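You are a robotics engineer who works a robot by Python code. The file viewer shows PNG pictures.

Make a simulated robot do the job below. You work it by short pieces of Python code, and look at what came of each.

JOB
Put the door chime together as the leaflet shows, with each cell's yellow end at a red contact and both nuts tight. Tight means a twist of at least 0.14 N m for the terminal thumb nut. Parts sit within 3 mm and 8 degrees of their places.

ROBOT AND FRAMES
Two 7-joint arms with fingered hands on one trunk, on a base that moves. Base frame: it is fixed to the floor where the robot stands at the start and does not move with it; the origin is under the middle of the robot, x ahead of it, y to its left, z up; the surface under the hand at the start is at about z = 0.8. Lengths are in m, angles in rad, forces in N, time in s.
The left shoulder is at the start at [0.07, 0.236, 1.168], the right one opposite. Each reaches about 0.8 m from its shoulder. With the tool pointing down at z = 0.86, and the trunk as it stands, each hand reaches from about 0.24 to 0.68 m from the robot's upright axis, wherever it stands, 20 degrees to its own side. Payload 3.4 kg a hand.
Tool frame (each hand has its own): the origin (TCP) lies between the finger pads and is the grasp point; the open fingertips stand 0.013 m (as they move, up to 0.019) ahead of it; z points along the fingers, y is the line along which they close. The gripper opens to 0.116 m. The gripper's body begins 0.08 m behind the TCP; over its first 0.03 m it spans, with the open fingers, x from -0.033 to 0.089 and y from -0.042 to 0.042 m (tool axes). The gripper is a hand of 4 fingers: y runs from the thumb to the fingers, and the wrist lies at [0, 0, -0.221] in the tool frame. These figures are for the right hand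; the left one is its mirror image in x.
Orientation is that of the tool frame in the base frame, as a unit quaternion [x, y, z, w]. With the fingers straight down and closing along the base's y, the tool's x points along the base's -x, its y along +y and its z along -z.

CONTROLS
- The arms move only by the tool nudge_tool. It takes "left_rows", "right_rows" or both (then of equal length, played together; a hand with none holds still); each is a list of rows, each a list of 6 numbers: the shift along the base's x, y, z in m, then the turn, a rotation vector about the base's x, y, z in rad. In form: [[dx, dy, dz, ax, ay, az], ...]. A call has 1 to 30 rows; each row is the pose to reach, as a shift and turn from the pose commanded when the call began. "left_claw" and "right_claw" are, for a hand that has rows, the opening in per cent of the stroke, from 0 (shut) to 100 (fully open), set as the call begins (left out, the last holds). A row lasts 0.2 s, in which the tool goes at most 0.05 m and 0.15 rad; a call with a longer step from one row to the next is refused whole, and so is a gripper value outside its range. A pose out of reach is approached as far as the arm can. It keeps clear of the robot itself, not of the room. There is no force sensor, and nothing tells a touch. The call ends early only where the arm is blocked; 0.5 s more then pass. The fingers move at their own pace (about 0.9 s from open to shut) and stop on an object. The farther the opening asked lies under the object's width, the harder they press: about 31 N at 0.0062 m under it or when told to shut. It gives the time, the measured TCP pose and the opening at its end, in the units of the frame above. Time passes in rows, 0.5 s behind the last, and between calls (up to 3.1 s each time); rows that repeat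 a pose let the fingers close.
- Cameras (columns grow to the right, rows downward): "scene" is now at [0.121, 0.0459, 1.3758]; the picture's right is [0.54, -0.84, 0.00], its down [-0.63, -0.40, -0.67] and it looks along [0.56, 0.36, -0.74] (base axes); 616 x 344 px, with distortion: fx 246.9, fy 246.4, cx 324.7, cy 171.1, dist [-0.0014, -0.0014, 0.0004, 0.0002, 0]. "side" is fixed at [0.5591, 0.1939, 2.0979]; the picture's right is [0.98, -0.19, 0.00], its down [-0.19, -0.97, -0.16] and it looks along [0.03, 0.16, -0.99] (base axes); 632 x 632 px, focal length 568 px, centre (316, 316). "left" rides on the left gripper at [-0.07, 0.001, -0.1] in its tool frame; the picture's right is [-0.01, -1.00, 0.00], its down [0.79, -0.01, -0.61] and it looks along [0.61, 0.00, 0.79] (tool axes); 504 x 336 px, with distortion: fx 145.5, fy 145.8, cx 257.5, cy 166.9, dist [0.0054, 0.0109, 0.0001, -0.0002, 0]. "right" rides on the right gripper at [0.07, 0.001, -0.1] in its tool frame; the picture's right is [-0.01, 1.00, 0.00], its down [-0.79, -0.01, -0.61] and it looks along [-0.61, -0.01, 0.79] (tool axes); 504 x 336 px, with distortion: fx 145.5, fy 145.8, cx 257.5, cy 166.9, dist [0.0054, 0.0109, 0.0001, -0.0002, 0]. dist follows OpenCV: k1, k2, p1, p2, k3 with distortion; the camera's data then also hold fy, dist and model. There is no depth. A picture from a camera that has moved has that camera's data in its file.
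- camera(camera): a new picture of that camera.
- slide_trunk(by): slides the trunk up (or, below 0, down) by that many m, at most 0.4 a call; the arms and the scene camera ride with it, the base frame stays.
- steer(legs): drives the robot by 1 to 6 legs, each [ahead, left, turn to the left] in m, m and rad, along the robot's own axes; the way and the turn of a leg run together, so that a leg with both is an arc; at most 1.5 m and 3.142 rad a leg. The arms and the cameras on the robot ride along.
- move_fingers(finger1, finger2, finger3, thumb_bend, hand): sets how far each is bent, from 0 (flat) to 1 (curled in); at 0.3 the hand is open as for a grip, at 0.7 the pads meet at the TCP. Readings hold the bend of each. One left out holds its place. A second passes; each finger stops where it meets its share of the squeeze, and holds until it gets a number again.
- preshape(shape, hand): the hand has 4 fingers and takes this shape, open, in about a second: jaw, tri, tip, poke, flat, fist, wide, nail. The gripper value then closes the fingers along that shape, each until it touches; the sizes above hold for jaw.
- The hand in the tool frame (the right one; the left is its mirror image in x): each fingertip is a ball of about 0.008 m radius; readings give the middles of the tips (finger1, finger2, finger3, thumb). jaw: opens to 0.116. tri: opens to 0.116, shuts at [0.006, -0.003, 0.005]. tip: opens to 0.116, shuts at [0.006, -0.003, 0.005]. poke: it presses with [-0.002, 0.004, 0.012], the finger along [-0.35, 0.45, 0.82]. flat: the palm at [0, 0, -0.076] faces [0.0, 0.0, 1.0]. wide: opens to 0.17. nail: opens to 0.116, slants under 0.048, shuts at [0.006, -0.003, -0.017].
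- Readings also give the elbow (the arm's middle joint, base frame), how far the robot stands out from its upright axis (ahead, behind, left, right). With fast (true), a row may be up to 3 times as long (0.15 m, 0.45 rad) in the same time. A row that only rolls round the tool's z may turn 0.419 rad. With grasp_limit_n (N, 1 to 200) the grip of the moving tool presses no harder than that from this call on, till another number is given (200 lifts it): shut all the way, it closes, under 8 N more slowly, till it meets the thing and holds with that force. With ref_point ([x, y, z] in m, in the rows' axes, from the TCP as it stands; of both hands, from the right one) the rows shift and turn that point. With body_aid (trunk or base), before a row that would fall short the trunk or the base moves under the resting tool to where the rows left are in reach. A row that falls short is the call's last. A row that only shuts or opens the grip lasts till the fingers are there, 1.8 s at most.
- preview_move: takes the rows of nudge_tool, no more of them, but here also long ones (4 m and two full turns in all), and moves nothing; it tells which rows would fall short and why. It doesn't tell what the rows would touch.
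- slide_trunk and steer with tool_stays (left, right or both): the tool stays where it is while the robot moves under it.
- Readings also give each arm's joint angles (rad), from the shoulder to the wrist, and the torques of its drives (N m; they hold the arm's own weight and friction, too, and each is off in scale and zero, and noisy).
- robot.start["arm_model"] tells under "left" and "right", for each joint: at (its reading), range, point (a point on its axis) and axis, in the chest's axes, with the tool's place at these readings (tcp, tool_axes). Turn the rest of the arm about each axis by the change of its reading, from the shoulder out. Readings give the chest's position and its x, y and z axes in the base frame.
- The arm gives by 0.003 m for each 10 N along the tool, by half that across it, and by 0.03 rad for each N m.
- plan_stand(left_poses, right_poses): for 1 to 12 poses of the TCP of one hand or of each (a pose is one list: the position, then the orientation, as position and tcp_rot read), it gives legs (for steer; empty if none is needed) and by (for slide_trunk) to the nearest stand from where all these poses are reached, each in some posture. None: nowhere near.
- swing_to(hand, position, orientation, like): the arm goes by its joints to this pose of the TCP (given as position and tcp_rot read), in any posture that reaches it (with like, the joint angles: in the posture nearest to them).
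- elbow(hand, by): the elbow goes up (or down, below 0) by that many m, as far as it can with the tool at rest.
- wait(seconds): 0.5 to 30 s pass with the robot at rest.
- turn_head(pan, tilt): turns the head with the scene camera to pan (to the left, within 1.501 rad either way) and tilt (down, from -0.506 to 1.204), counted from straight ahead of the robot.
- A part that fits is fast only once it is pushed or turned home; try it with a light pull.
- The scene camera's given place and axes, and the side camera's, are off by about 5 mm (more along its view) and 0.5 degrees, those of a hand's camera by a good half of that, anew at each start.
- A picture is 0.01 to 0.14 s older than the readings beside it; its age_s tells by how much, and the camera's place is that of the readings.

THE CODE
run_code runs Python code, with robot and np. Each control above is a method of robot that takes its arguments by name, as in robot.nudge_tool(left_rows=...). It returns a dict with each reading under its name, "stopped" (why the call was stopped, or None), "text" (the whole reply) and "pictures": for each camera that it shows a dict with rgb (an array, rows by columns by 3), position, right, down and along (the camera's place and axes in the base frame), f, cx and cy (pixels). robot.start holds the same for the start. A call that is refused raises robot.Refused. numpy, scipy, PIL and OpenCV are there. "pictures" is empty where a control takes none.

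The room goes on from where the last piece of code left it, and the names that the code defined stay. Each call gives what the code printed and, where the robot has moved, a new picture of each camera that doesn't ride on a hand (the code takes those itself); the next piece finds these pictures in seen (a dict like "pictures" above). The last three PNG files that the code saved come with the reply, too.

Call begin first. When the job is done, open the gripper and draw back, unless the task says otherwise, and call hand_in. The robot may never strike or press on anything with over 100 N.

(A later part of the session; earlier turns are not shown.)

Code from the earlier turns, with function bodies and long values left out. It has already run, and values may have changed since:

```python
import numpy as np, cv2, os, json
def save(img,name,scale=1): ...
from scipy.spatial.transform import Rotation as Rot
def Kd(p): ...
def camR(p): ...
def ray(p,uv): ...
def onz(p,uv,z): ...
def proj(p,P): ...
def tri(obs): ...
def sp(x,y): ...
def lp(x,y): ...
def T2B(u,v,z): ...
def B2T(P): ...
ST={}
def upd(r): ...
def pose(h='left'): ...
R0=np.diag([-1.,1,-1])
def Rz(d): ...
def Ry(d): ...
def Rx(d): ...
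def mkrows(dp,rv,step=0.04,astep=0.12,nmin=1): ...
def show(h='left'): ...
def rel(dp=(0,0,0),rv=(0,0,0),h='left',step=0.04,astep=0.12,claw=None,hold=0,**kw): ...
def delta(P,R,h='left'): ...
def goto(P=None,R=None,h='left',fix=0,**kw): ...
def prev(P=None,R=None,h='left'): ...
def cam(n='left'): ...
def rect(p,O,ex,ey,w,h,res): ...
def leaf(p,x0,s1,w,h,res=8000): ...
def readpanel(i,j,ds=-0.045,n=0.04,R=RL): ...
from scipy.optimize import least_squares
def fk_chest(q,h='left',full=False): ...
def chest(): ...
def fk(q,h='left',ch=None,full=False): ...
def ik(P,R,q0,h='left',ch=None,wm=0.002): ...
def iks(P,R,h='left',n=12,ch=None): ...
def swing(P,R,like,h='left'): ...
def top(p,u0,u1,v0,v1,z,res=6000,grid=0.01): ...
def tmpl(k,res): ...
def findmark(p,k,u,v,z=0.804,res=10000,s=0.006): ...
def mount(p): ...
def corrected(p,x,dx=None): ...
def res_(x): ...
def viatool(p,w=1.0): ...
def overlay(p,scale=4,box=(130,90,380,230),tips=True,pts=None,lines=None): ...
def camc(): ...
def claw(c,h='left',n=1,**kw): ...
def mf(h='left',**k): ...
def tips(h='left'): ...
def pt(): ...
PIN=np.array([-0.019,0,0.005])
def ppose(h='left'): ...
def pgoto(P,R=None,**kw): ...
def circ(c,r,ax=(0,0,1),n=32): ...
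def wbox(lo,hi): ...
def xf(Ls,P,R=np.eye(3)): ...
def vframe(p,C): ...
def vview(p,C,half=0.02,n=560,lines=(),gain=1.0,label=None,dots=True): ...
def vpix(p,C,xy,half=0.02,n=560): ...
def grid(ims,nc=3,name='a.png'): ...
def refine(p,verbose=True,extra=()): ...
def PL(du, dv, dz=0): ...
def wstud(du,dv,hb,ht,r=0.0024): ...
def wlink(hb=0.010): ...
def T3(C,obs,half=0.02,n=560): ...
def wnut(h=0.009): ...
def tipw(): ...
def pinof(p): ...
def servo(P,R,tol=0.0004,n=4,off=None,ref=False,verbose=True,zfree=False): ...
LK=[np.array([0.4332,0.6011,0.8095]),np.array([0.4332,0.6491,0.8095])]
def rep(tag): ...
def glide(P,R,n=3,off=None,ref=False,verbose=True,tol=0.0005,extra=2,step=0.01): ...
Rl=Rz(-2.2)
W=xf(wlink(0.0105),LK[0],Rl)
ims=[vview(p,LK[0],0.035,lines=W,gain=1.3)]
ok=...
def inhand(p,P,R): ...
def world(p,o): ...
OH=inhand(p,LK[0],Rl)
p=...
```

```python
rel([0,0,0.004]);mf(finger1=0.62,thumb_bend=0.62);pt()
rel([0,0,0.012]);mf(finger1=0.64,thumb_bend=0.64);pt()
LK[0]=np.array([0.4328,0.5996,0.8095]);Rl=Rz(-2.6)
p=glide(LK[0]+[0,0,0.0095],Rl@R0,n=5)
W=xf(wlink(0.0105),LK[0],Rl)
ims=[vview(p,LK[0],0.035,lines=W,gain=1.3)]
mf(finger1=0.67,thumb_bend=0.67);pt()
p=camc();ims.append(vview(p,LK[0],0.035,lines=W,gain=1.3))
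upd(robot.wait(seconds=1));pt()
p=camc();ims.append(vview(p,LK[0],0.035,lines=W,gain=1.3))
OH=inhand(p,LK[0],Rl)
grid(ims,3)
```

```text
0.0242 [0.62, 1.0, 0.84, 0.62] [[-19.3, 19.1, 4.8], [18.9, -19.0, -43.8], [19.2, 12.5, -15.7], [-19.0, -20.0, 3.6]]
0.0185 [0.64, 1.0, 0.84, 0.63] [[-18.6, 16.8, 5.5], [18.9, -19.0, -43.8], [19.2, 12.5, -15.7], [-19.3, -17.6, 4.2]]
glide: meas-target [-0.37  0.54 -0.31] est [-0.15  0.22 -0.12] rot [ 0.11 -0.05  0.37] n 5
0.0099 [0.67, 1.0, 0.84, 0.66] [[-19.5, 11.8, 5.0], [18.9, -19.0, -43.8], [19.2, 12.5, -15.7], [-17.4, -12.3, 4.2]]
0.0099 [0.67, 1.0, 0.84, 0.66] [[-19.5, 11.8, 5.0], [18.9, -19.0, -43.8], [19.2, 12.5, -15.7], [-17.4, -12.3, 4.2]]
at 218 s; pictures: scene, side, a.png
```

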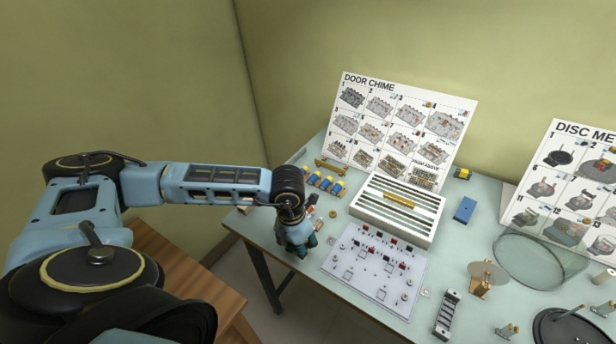

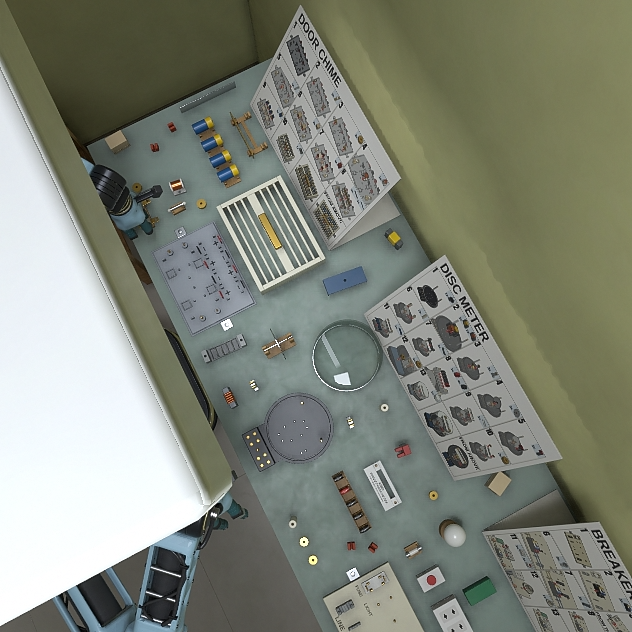

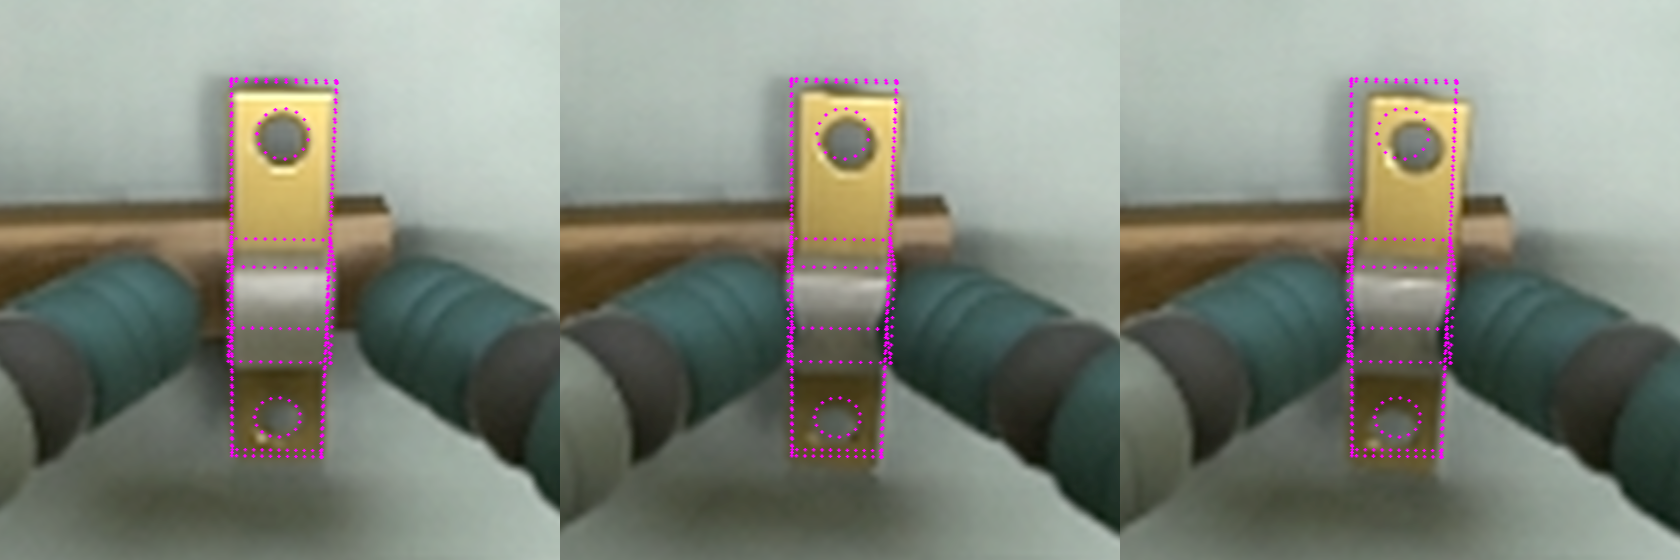

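```python
ims=[]
def lookheld(wf,half=0.035,p=None,extra=()):
    p=p or camc();C,Rr=world(p,OH);return vview(p,C,half,lines=xf(wf,C,Rr)+list(extra),gain=1.3)
rel([0,0,0.006],step=0.003);pt();ims.append(lookheld(wlink(0.0105)))
for i in range(2):
    upd(robot.wait(seconds=2));pt();ims.append(lookheld(wlink(0.0105)))
grid(ims,3)
```

```text
0.0099 [0.67, 1.0, 0.84, 0.66] [[-19.5, 11.8, 5.0], [18.9, -19.0, -43.8], [19.2, 12.5, -15.7], [-17.4, -12.3, 4.2]]
0.0099 [0.67, 1.0, 0.84, 0.66] [[-19.5, 11.8, 5.0], [18.9, -19.0, -43.8], [19.2, 12.5, -15.7], [-17.4, -12.3, 4.2]]
0.0099 [0.67, 1.0, 0.84, 0.66] [[-19.5, 11.8, 5.0], [18.9, -19.0, -43.8], [19.2, 12.5, -15.7], [-17.4, -12.3, 4.2]]
at 223 s; pictures: scene, side, a.png
```

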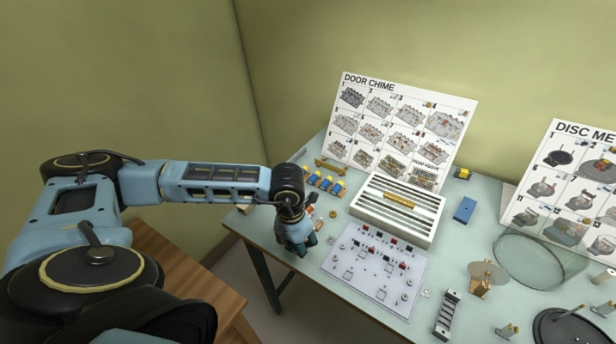

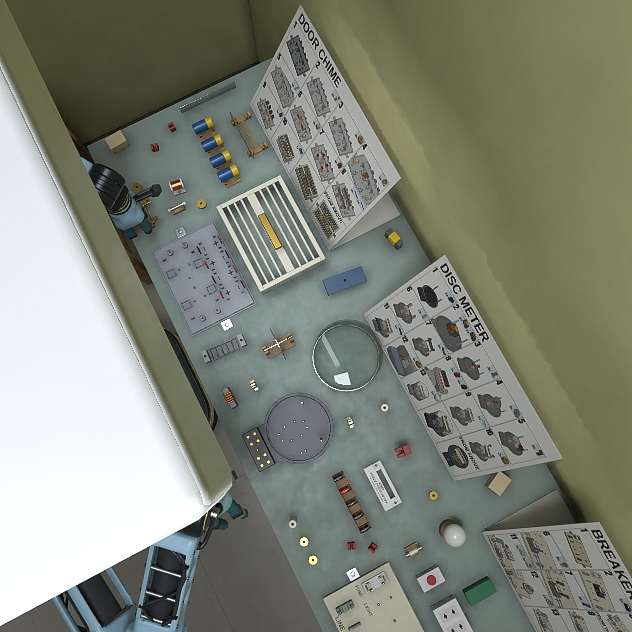

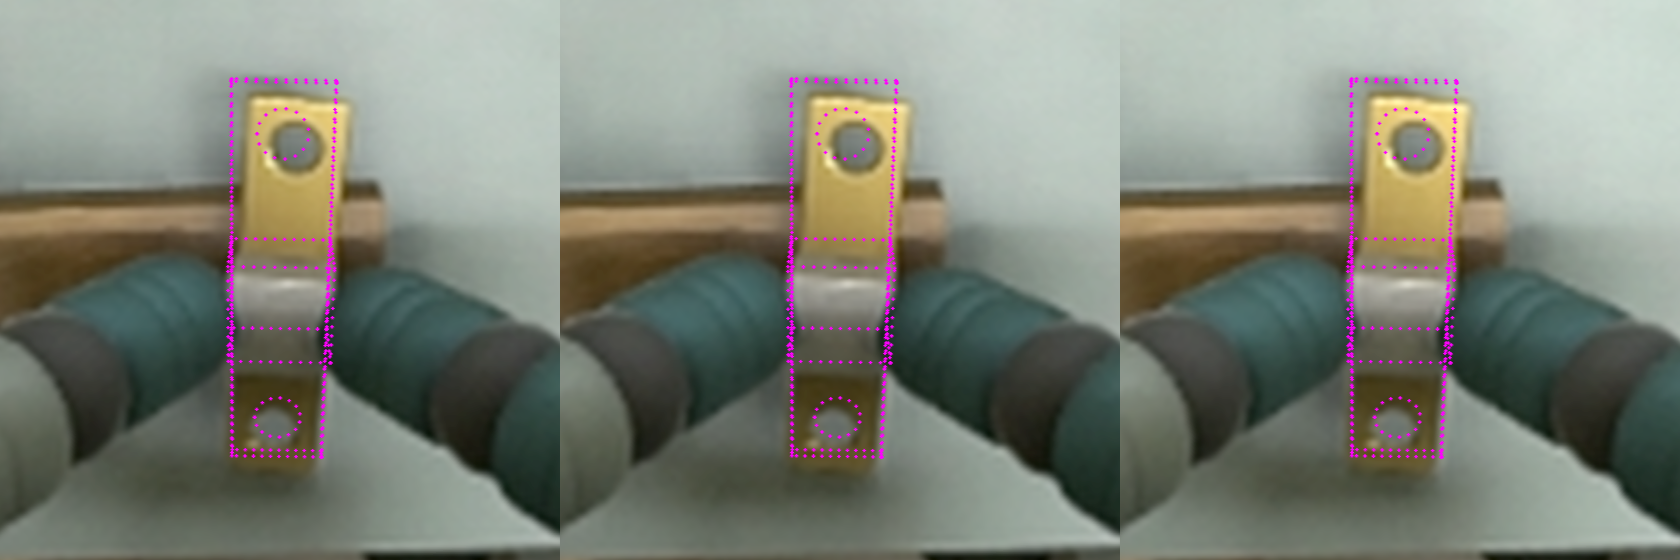

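```python
rel([0,0,0.035],step=0.01)
TG=PL(5.4,-88,8)
pgoto(TG+[0,0,0.045],Rz(2.5)@R0,step=0.03)
p=glide(TG+[0,0,0.034],Rz(2.5)@R0,n=2,ref=True);pt()
C,Rr=world(p,OH);print(C)
save(vview(p,C,0.035,1100,gain=1.3),'a.png')
```

```text
glide: meas-target [-0.12  0.24 -0.43] est [-0.05  0.1  -0.17] rot [ 0.29  0.16 -0.05] n 4
0.0099 [0.67, 1.0, 0.84, 0.66] [[-19.5, 11.8, 5.0], [18.9, -19.0, -43.8], [19.2, 12.5, -15.7], [-17.4, -12.3, 4.2]]
[0.4658 0.332  0.8397]
at 231 s; pictures: scene, side, a.png
```

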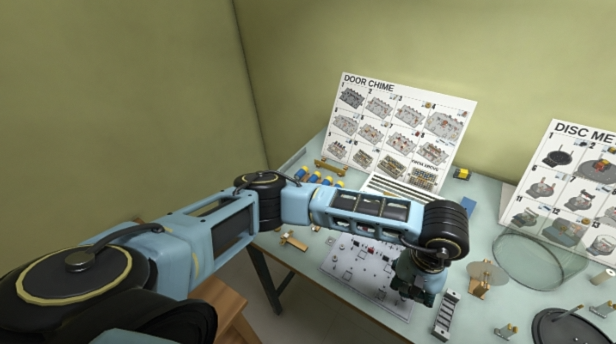

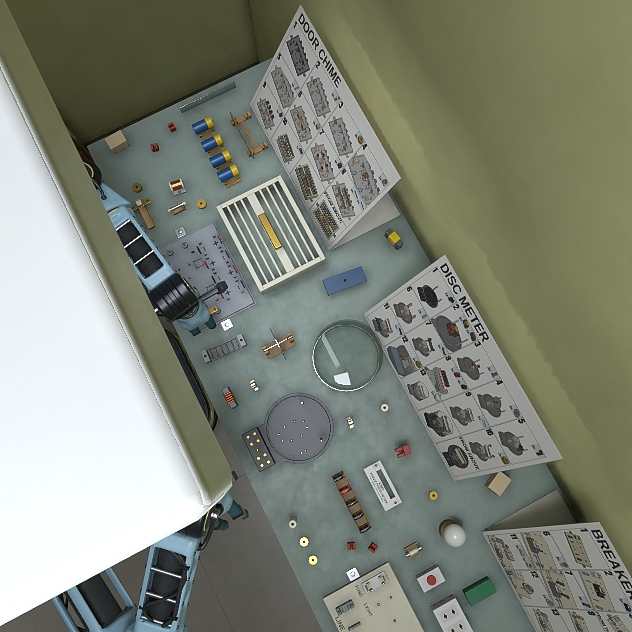

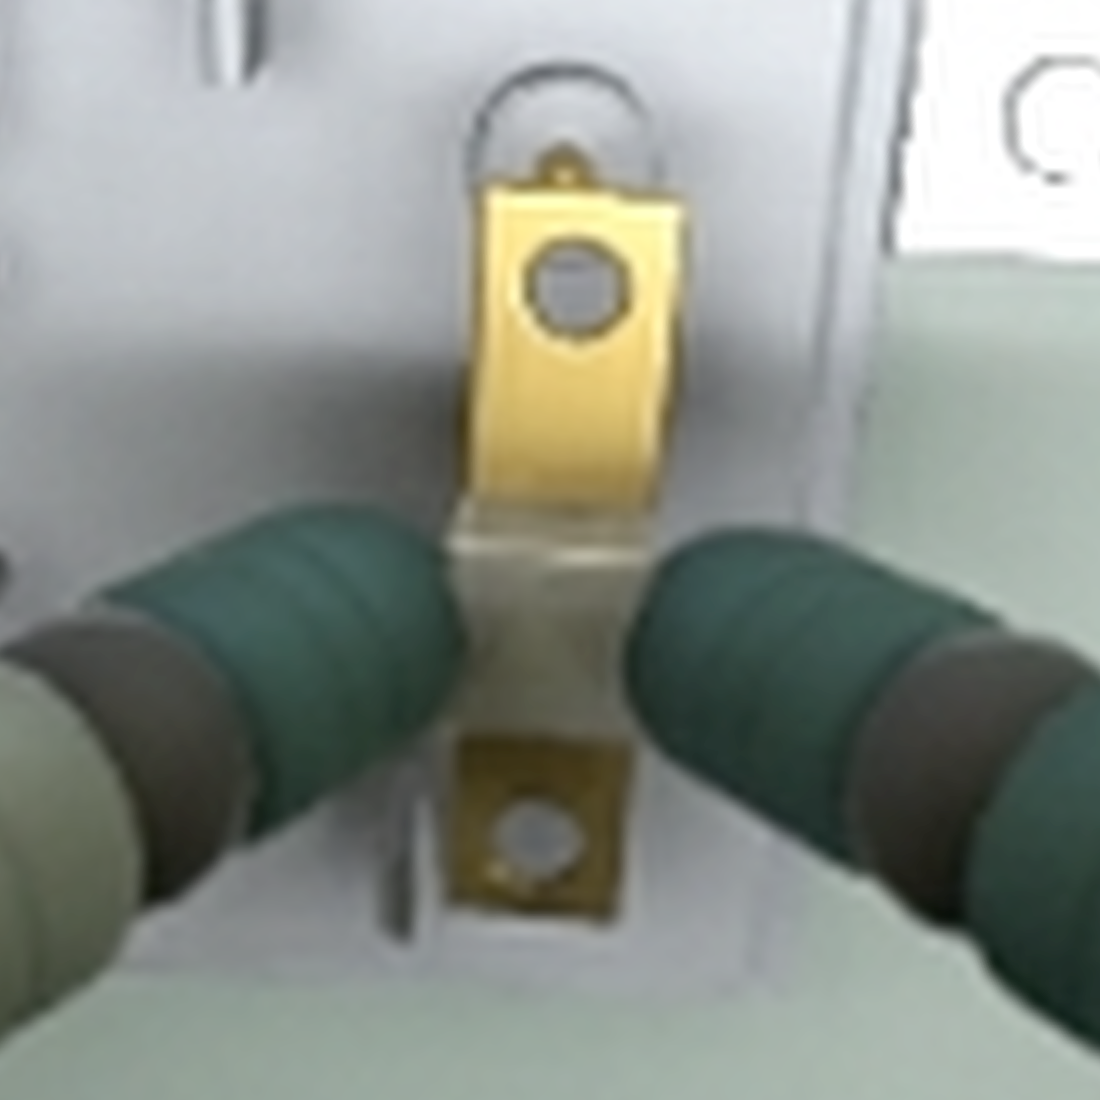

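```python
def fitpose(obs,P0,R0_,sp=(0.002,0.002,0.0007),sr=(3,3,5),sig=0.25):
    # obs: list of (picture, model point, pixel); returns world pose
    def f(x):
        Rr=Rot.from_rotvec(x[3:]).as_matrix()@R0_
        return np.r_[np.concatenate([(proj(p,P0+x[:3]+Rr@np.array(m))[0]-uv)/sig for p,m,uv in obs]),x[:3]/np.array(sp),x[3:]/np.radians(sr)]
    s=least_squares(f,np.zeros(6),x_scale=0.001);x=s.x
    print('fit d',(x[:3]*1000).round(2),'rot',np.degrees(x[3:]).round(2),'res px',(s.fun[:-6]*sig).round(2))
    return P0+x[:3],Rot.from_rotvec(x[3:]).as_matrix()@R0_
def clicks(p,C,half,n,prs): return [(p,np.array(m)/1000,vpix(p,C,(xy[0]%n,xy[1]%n),half,n)) for m,xy in prs]
ob=clicks(p,C,0.035,1100,[((19,0,1.0),(578,289)),((-19,0,1.0),(537,838)),((25,6,1.2),(480,183)),((25,-6,1.2),(690,197)),((-25,6,1.5),(448,908)),((-25,-6,1.5),(620,920)),((6,6,10.5),(447,540)),((6,-6,10.5),(650,553))])
Cn,Rn=fitpose(ob,C,Rr)
OH=inhand(p,Cn,Rn);print(OH[0],Rot.from_matrix(Rn).as_euler('xyz',degrees=True))
def place(Pobj,Robj,n=3,**kw):
    Rt=Robj@OH[1].T
    return glide(Pobj,Rt,n=n,off=OH[0],**kw)
def studs(dv): return wstud(-13.6,dv,8,19.5)[1:]+wstud(24.4,dv,8,15)[1:]
RP=Rz(0.15)
p=place(TG+[0,0,0.0145],RP,n=4,ref=True)
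save(lookheld(wlink(0.0105),p=p,extra=studs(-88)),'a.png',2)
```

```text
fit d [-1.77 -0.62 -0.46] rot [-4.79  0.38 -2.49] res px [-0.11 -0.08  0.13 -0.16  0.13 -0.18 -0.37  0.01 -0.15 -0.1  -0.    0.28  0.06 -0.08  0.32  0.34]
[-0.0175 -0.0011  0.0147] [-4.596   0.707  -0.4482]
glide: meas-target [-0.13  0.57 -0.47] est [-0.05  0.23 -0.19] rot [-0.17  0.01 -0.06] n 4
at 234 s; pictures: scene, side, a.png
```

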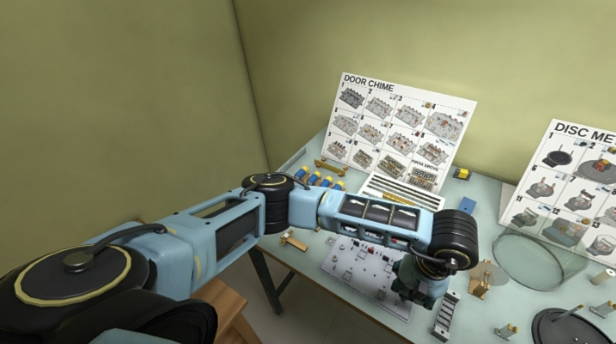

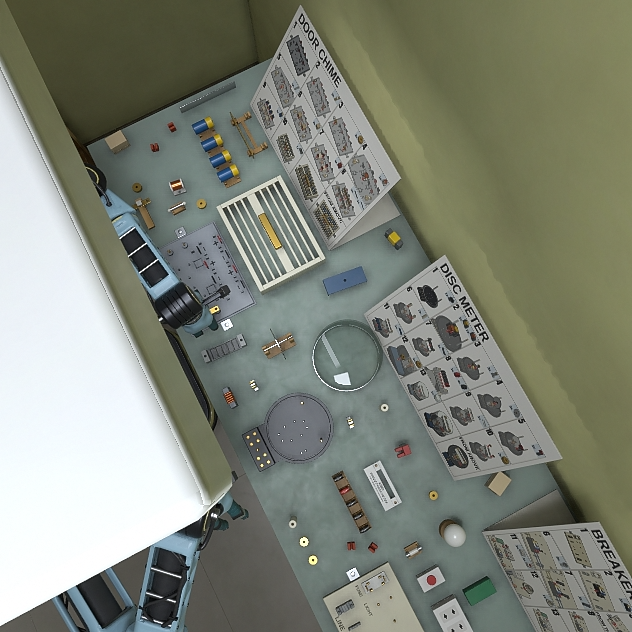

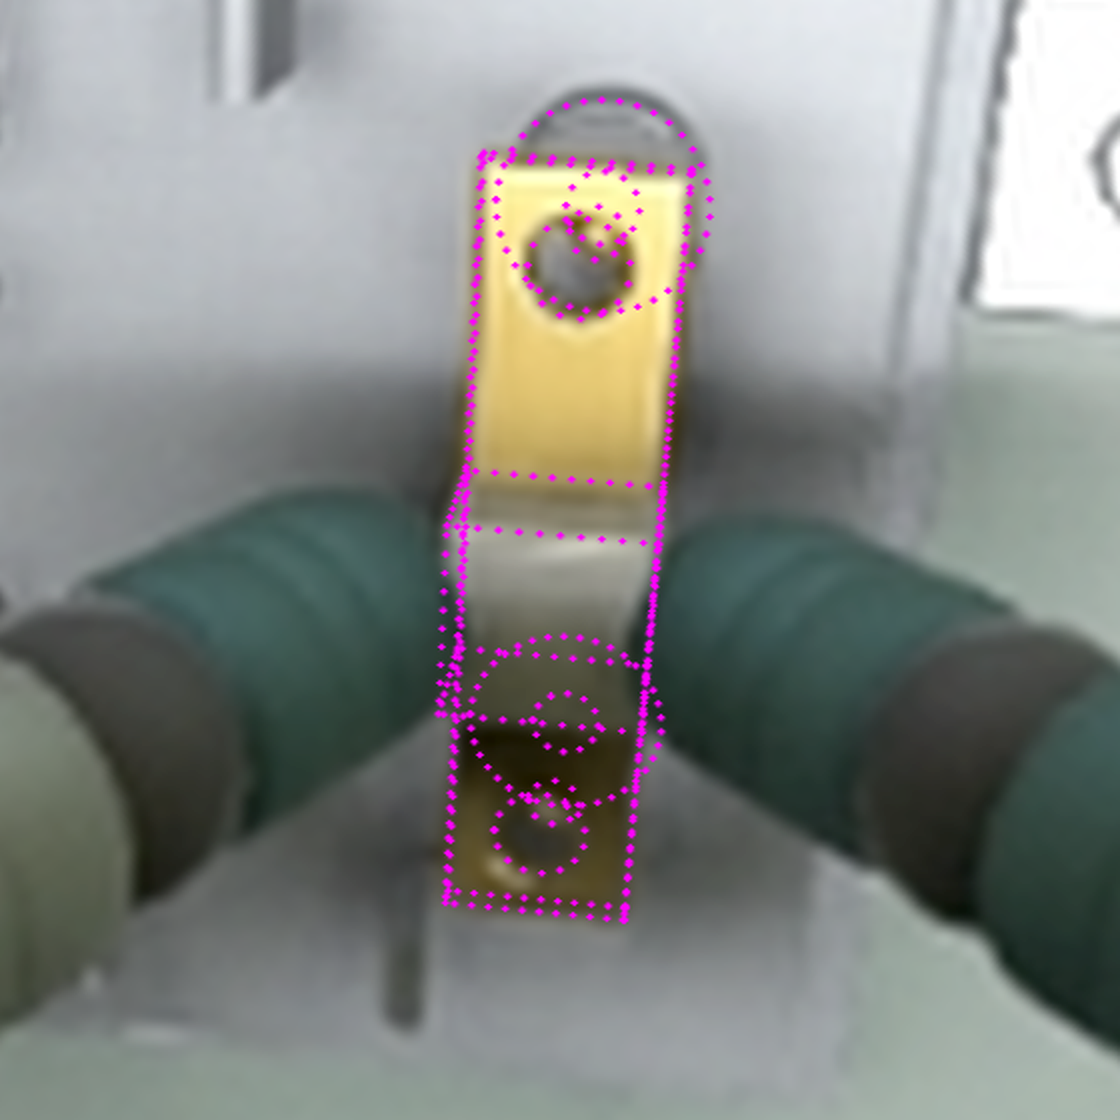

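```python
ims=[]
for h in (0.0105,0.006):
    p=place(TG+[0,0,h],RP,n=2,ref=True,extra=1);pt()
    ims.append(lookheld(wlink(0.0105),p=p,extra=studs(-88)))
    ims.append(lookheld([],p=p))
grid(ims,2)
```

```text
glide: meas-target [-0.07  0.01  0.52] est [-0.03  0.    0.21] rot [ 0.43 -0.13 -0.35] n 2
0.0099 [0.67, 1.0, 0.84, 0.66] [[-19.5, 11.8, 5.0], [18.9, -19.0, -43.8], [19.2, 12.5, -15.7], [-17.4, -12.3, 4.2]]
glide: meas-target [ 0.15 -0.52 -0.1 ] est [ 0.06 -0.21 -0.04] rot [-0.28  0.11  0.39] n 2
0.0099 [0.67, 1.0, 0.84, 0.66] [[-19.5, 11.8, 5.0], [18.9, -19.0, -43.8], [19.2, 12.5, -15.7], [-17.4, -12.3, 4.2]]
at 236 s; pictures: scene, side, a.png
```

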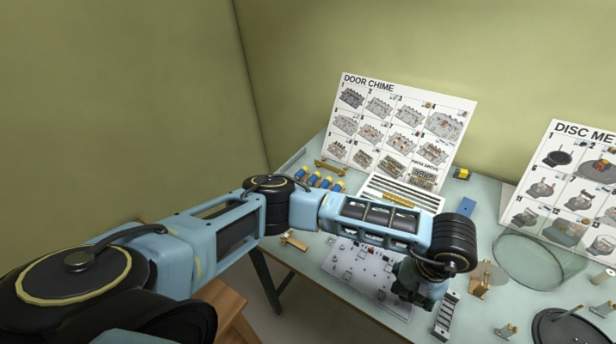

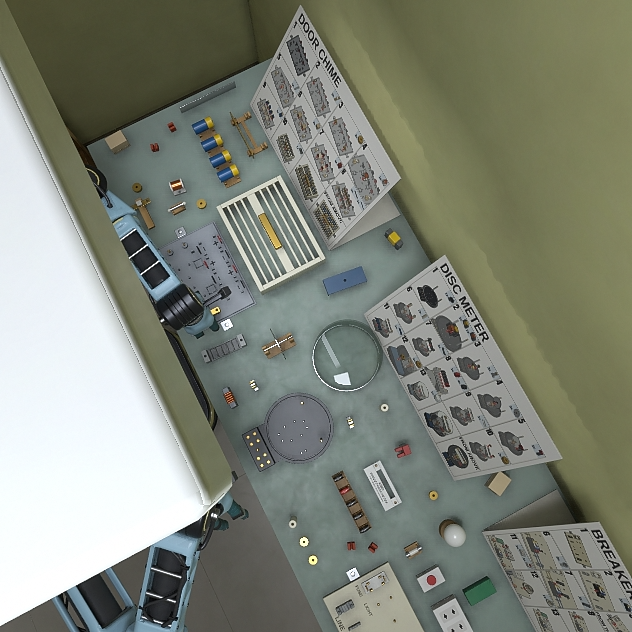

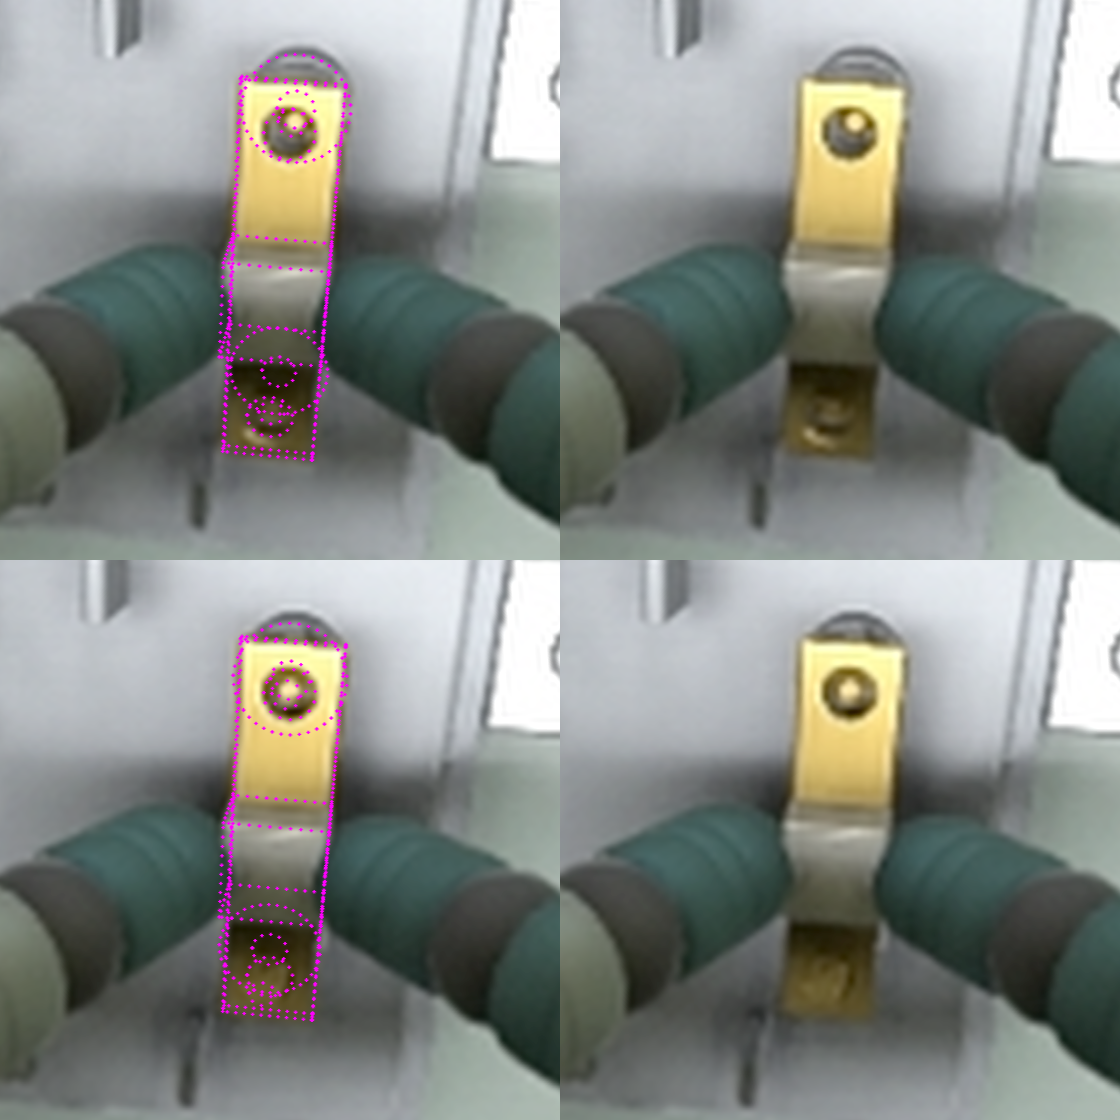

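```python
ims=[]
p=place(TG+[0,0,0.0003],RP,n=3,ref=True,extra=0);pt()
ims.append(lookheld(wlink(0.0105),p=p,extra=studs(-88)))
mf(finger1=0.63,thumb_bend=0.63);pt()
p=refine(camc());ims.append(vview(p,TG,0.035,lines=xf(wlink(0.0105),TG,RP),gain=1.3))
rel([0,0,0.03],step=0.01)
pgoto([0.44,0.36,0.86],R0)
p=refine(camc());ims.append(vview(p,TG,0.035,lines=xf(wlink(0.0105),TG,RP),gain=1.3))
pgoto([0.45,0.5,0.87],R0)
pgoto(LK[1]+[0,0,0.05],R0)
p=glide(LK[1]+[0,0,0.03],R0,n=2)
grid(ims,3)
save(np.hstack([top(p,0.40,0.47,0.60,0.70,0.811,10000)]),'b.png')
```

```text
glide: meas-target [-0.01  0.35  0.18] est [-0.01  0.14  0.07] rot [ 0.04 -0.28 -0.15] n 3
0.0099 [0.67, 1.0, 0.84, 0.66] [[-19.5, 11.8, 5.0], [18.9, -19.0, -43.8], [19.2, 12.5, -15.7], [-17.4, -12.3, 4.2]]
0.0214 [0.63, 1.0, 0.84, 0.63] [[-19.5, 17.9, 5.4], [18.9, -19.0, -43.8], [19.2, 12.5, -15.7], [-18.8, -18.6, 4.2]]
refine 2 [ 0.32 -0.25 -0.33] [-0.05  0.02  0.05]
no marks
glide: meas-target [0.61 0.16 0.29] est [0.25 0.06 0.12] rot [-0.1  -0.11 -0.03] n 2
at 245 s; pictures: scene, side, a.png, b.png
```

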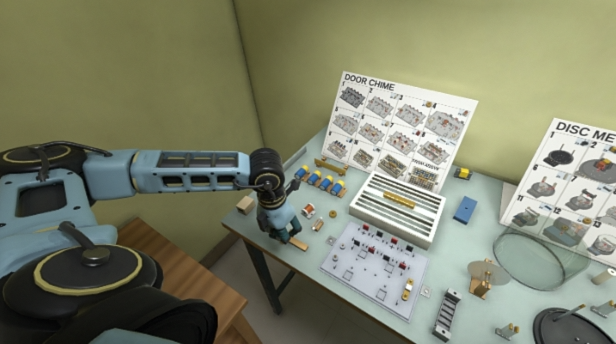

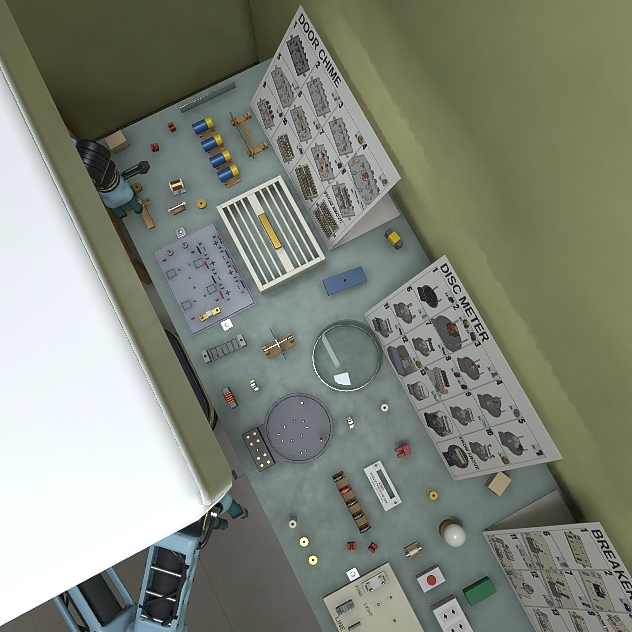

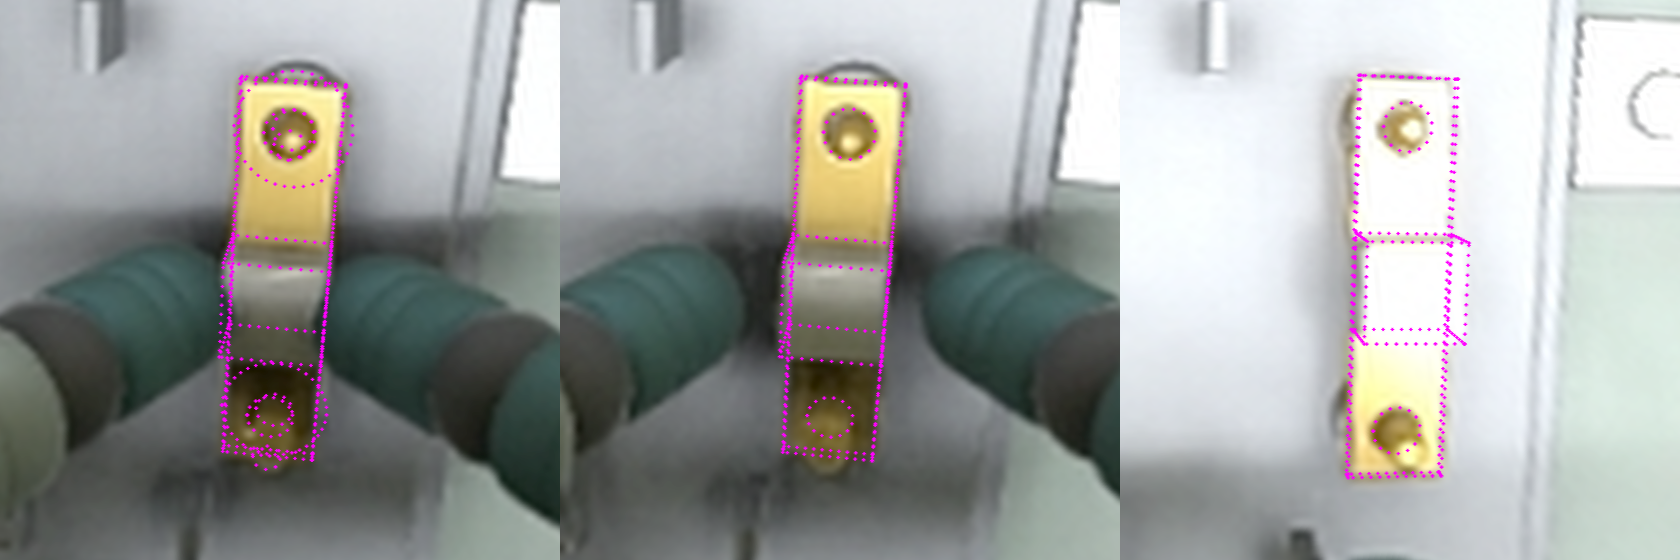

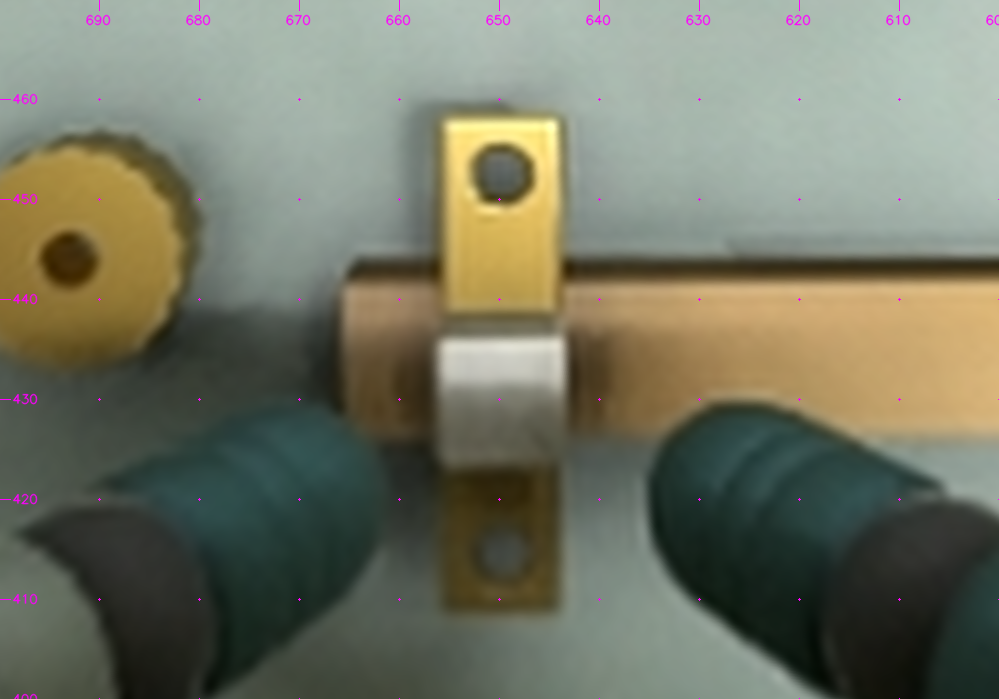

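```python
LK[1]=np.array([0.4332,0.6493,0.8095]);Rl=Rz(0)
mf(finger1=0.64,thumb_bend=0.64);pt()
p=glide(LK[1]+[0,0,0.0094],Rl@R0,n=5)
W=xf(wlink(0.0105),LK[1],Rl)
ims=[vview(p,LK[1],0.035,lines=W,gain=1.3)]
mf(finger1=0.668,thumb_bend=0.668);pt()
upd(robot.wait(seconds=1));pt()
p=camc();ims.append(vview(p,LK[1],0.035,lines=W,gain=1.3))
OH=inhand(p,LK[1],Rl)
t=tips()
if abs(t[0,1]+t[3,1])<0.003:
    rel([0,0,0.006],step=0.003);pt();ims.append(lookheld(wlink(0.0105)))
grid(ims,3)
```

```text
0.0195 [0.64, 1.0, 0.84, 0.64] [[-18.4, 17.3, 5.0], [18.9, -19.0, -43.8], [19.2, 12.5, -15.7], [-18.9, -16.0, 5.2]]
glide: meas-target [-0.38 -0.16  0.  ] est [-0.15 -0.07  0.  ] rot [-0.15 -0.01  0.01] n 5
0.0137 [0.66, 1.0, 0.84, 0.66] [[-18.9, 13.7, 5.1], [18.9, -19.0, -43.8], [19.2, 12.5, -15.7], [-18.8, -14.4, 4.6]]
0.0136 [0.66, 1.0, 0.84, 0.66] [[-18.9, 13.7, 5.1], [18.9, -19.0, -43.8], [19.2, 12.5, -15.7], [-18.8, -14.4, 4.6]]
0.0136 [0.66, 1.0, 0.84, 0.66] [[-18.9, 13.7, 5.1], [18.9, -19.0, -43.8], [19.2, 12.5, -15.7], [-18.8, -14.4, 4.6]]
at 252 s; pictures: scene, side, a.png
```

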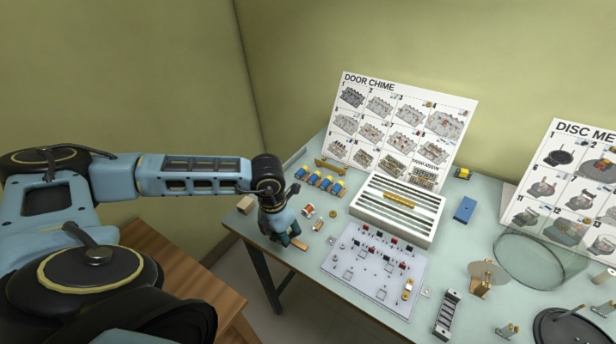

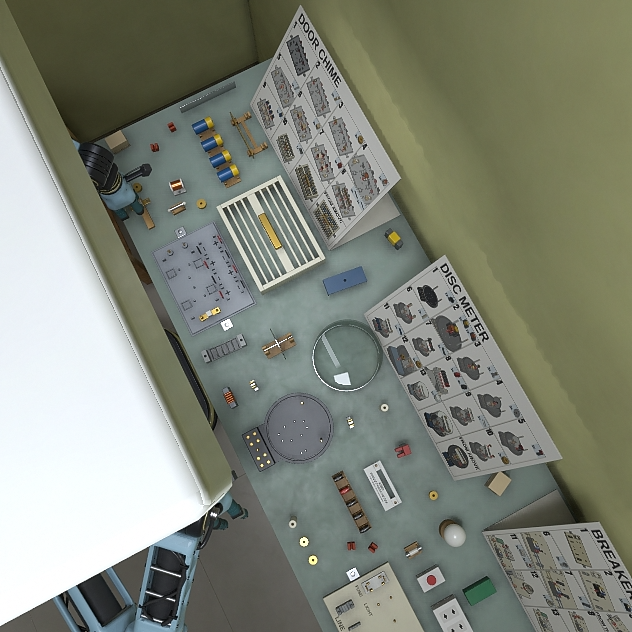

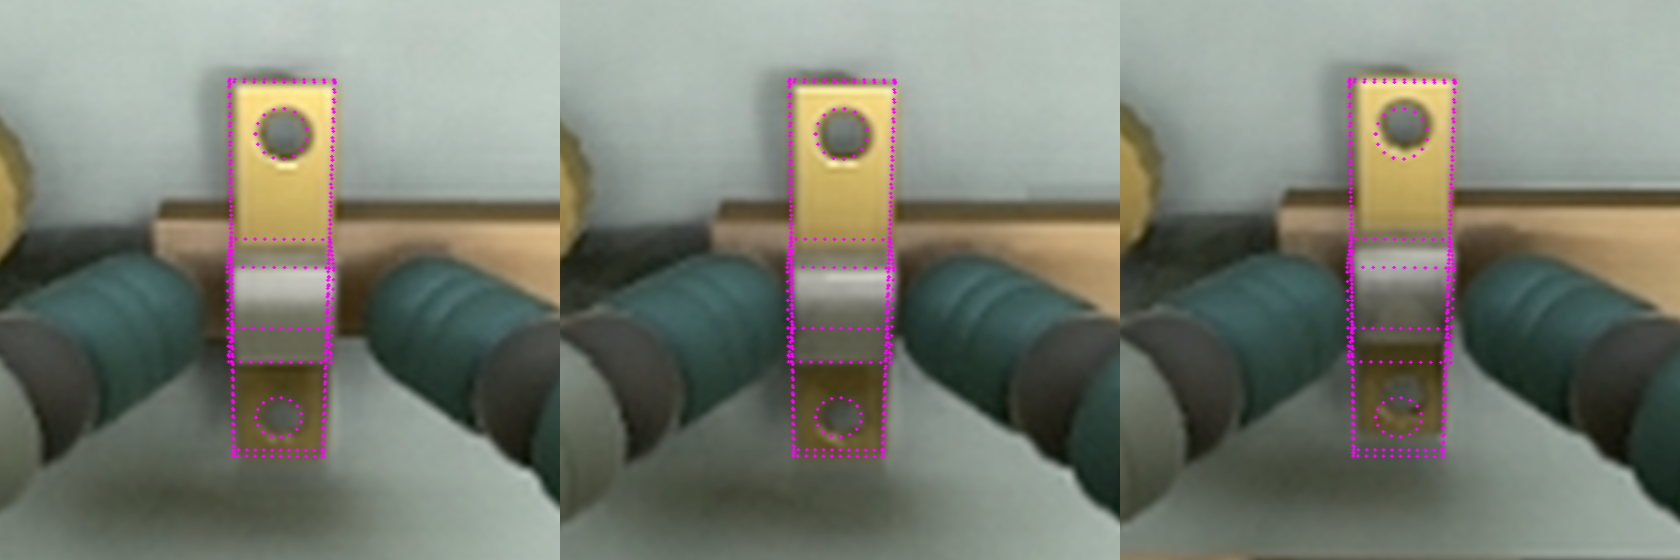

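```python
mf(finger1=0.635,thumb_bend=0.635);pt()
rel([0,0,0.006],grasp_limit_n=10)
p=glide(LK[1]+[0,0,0.0094],Rl@R0,n=4)
ims=[vview(p,LK[1],0.035,lines=W,gain=1.3)]
mf(finger1=0.68,thumb_bend=0.68);pt()
upd(robot.wait(seconds=1));pt()
p=camc();ims.append(vview(p,LK[1],0.035,lines=W,gain=1.3))
OH=inhand(p,LK[1],Rl)
t=tips()
if abs(t[0,1]+t[3,1])<0.003:
    rel([0,0,0.006],step=0.003);pt();ims.append(lookheld(wlink(0.0105)))
grid(ims,3)
```

```text
0.0209 [0.63, 1.0, 0.84, 0.63] [[-19.3, 18.0, 4.5], [18.9, -19.0, -43.8], [19.2, 12.5, -15.7], [-19.3, -18.2, 5.1]]
glide: meas-target [-0.2   0.06 -0.3 ] est [-0.08  0.02 -0.12] rot [-0.16 -0.01 -0.03] n 4
0.0095 [0.66, 1.0, 0.84, 0.69] [[-18.9, 13.8, 5.5], [18.9, -19.0, -43.8], [19.2, 12.5, -15.7], [-18.0, -12.2, 4.9]]
0.0094 [0.66, 1.0, 0.84, 0.68] [[-18.9, 14.4, 5.9], [18.9, -19.0, -43.8], [19.2, 12.5, -15.7], [-18.6, -10.4, 4.9]]
at 259 s; pictures: scene, side, a.png
```

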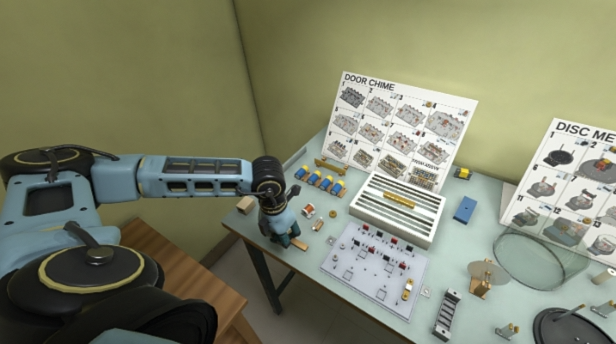

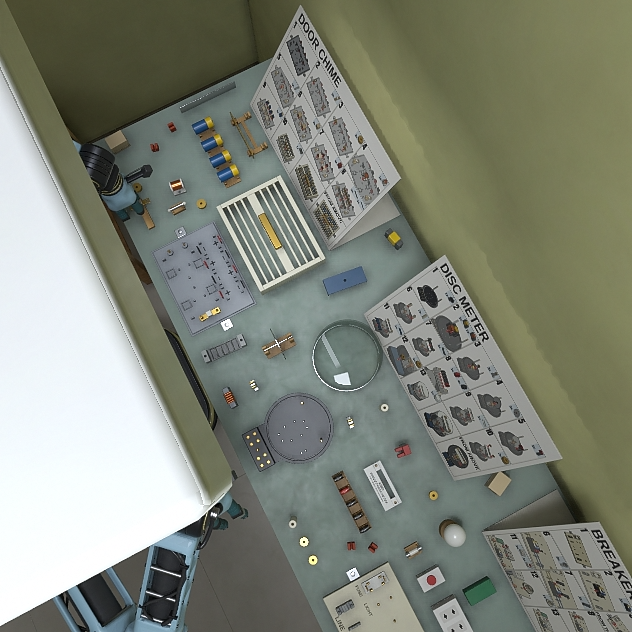

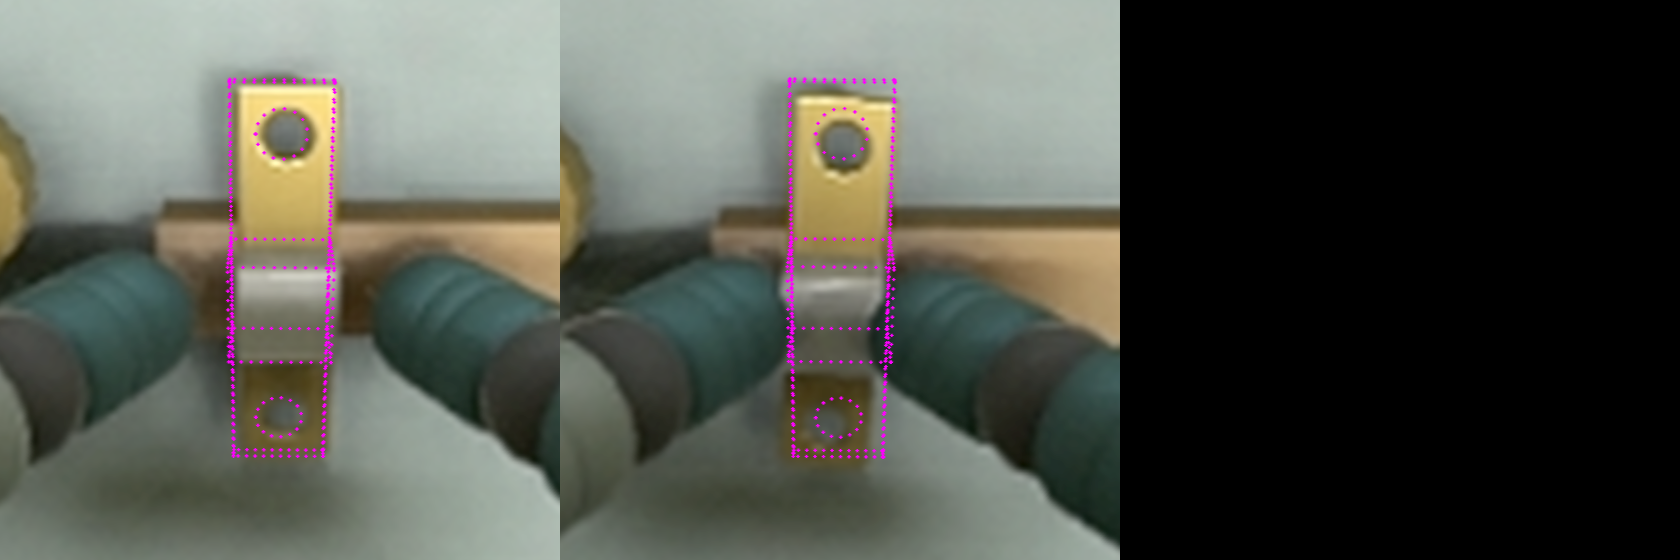

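```python
ims=[]
rel([0,0,0.005],step=0.003);pt();ims.append(lookheld(wlink(0.0105)))
for i in range(2):
    upd(robot.wait(seconds=2));pt();ims.append(lookheld(wlink(0.0105)))
grid(ims,3)
```

```text
0.0094 [0.66, 1.0, 0.84, 0.68] [[-18.9, 14.4, 5.9], [18.9, -19.0, -43.8], [19.2, 12.5, -15.7], [-18.6, -10.4, 4.9]]
0.0094 [0.66, 1.0, 0.84, 0.68] [[-18.9, 14.4, 5.9], [18.9, -19.0, -43.8], [19.2, 12.5, -15.7], [-18.6, -10.4, 4.9]]
0.0094 [0.66, 1.0, 0.84, 0.68] [[-18.9, 14.4, 5.9], [18.9, -19.0, -43.8], [19.2, 12.5, -15.7], [-18.6, -10.4, 4.9]]
at 264 s; pictures: scene, side, a.png
```

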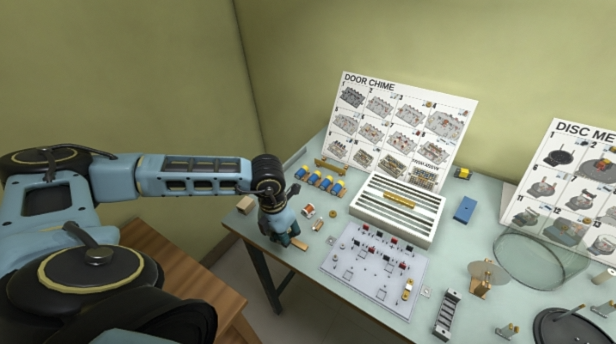

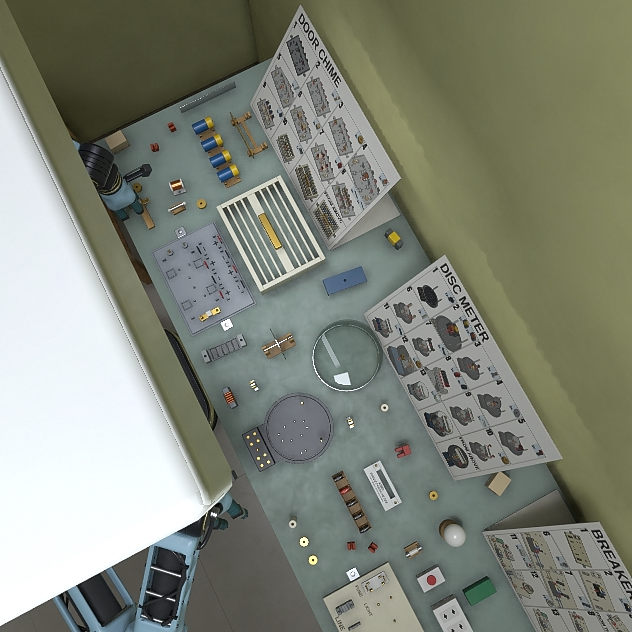

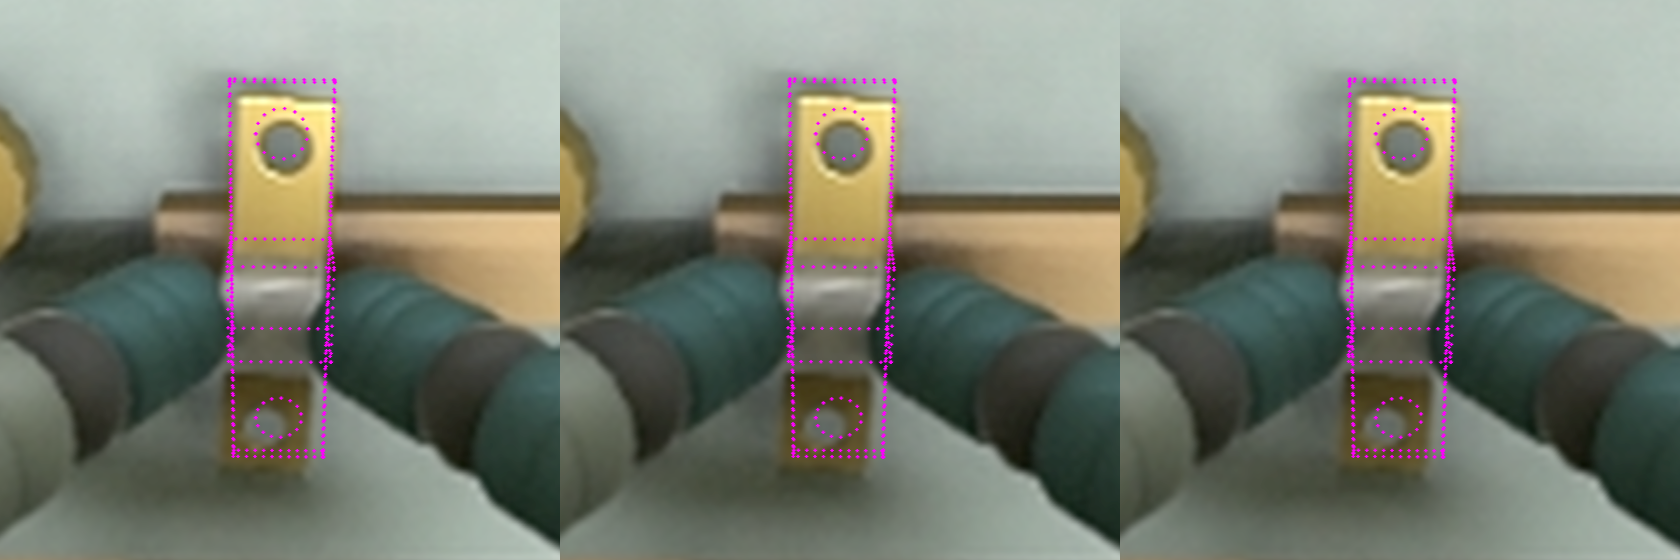

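```python
rel([0,0,0.035],step=0.01)
TG=PL(5.4,88,8)
pgoto(TG+[0,0,0.045],Rz(2.5)@R0,step=0.03)
p=glide(TG+[0,0,0.034],Rz(2.5)@R0,n=2,ref=True);pt()
C,Rr=world(p,OH);print(C)
save(vview(p,C,0.035,1100,gain=1.3),'a.png')
```

```text
glide: meas-target [ 0.41 -0.26  0.14] est [ 0.16 -0.1   0.06] rot [-0.08 -0.14  0.11] n 2
0.0094 [0.66, 1.0, 0.84, 0.68] [[-18.9, 14.4, 5.9], [18.9, -19.0, -43.8], [19.2, 12.5, -15.7], [-18.6, -10.4, 4.9]]
[0.4664 0.5082 0.8401]
at 268 s; pictures: scene, side, a.png
```

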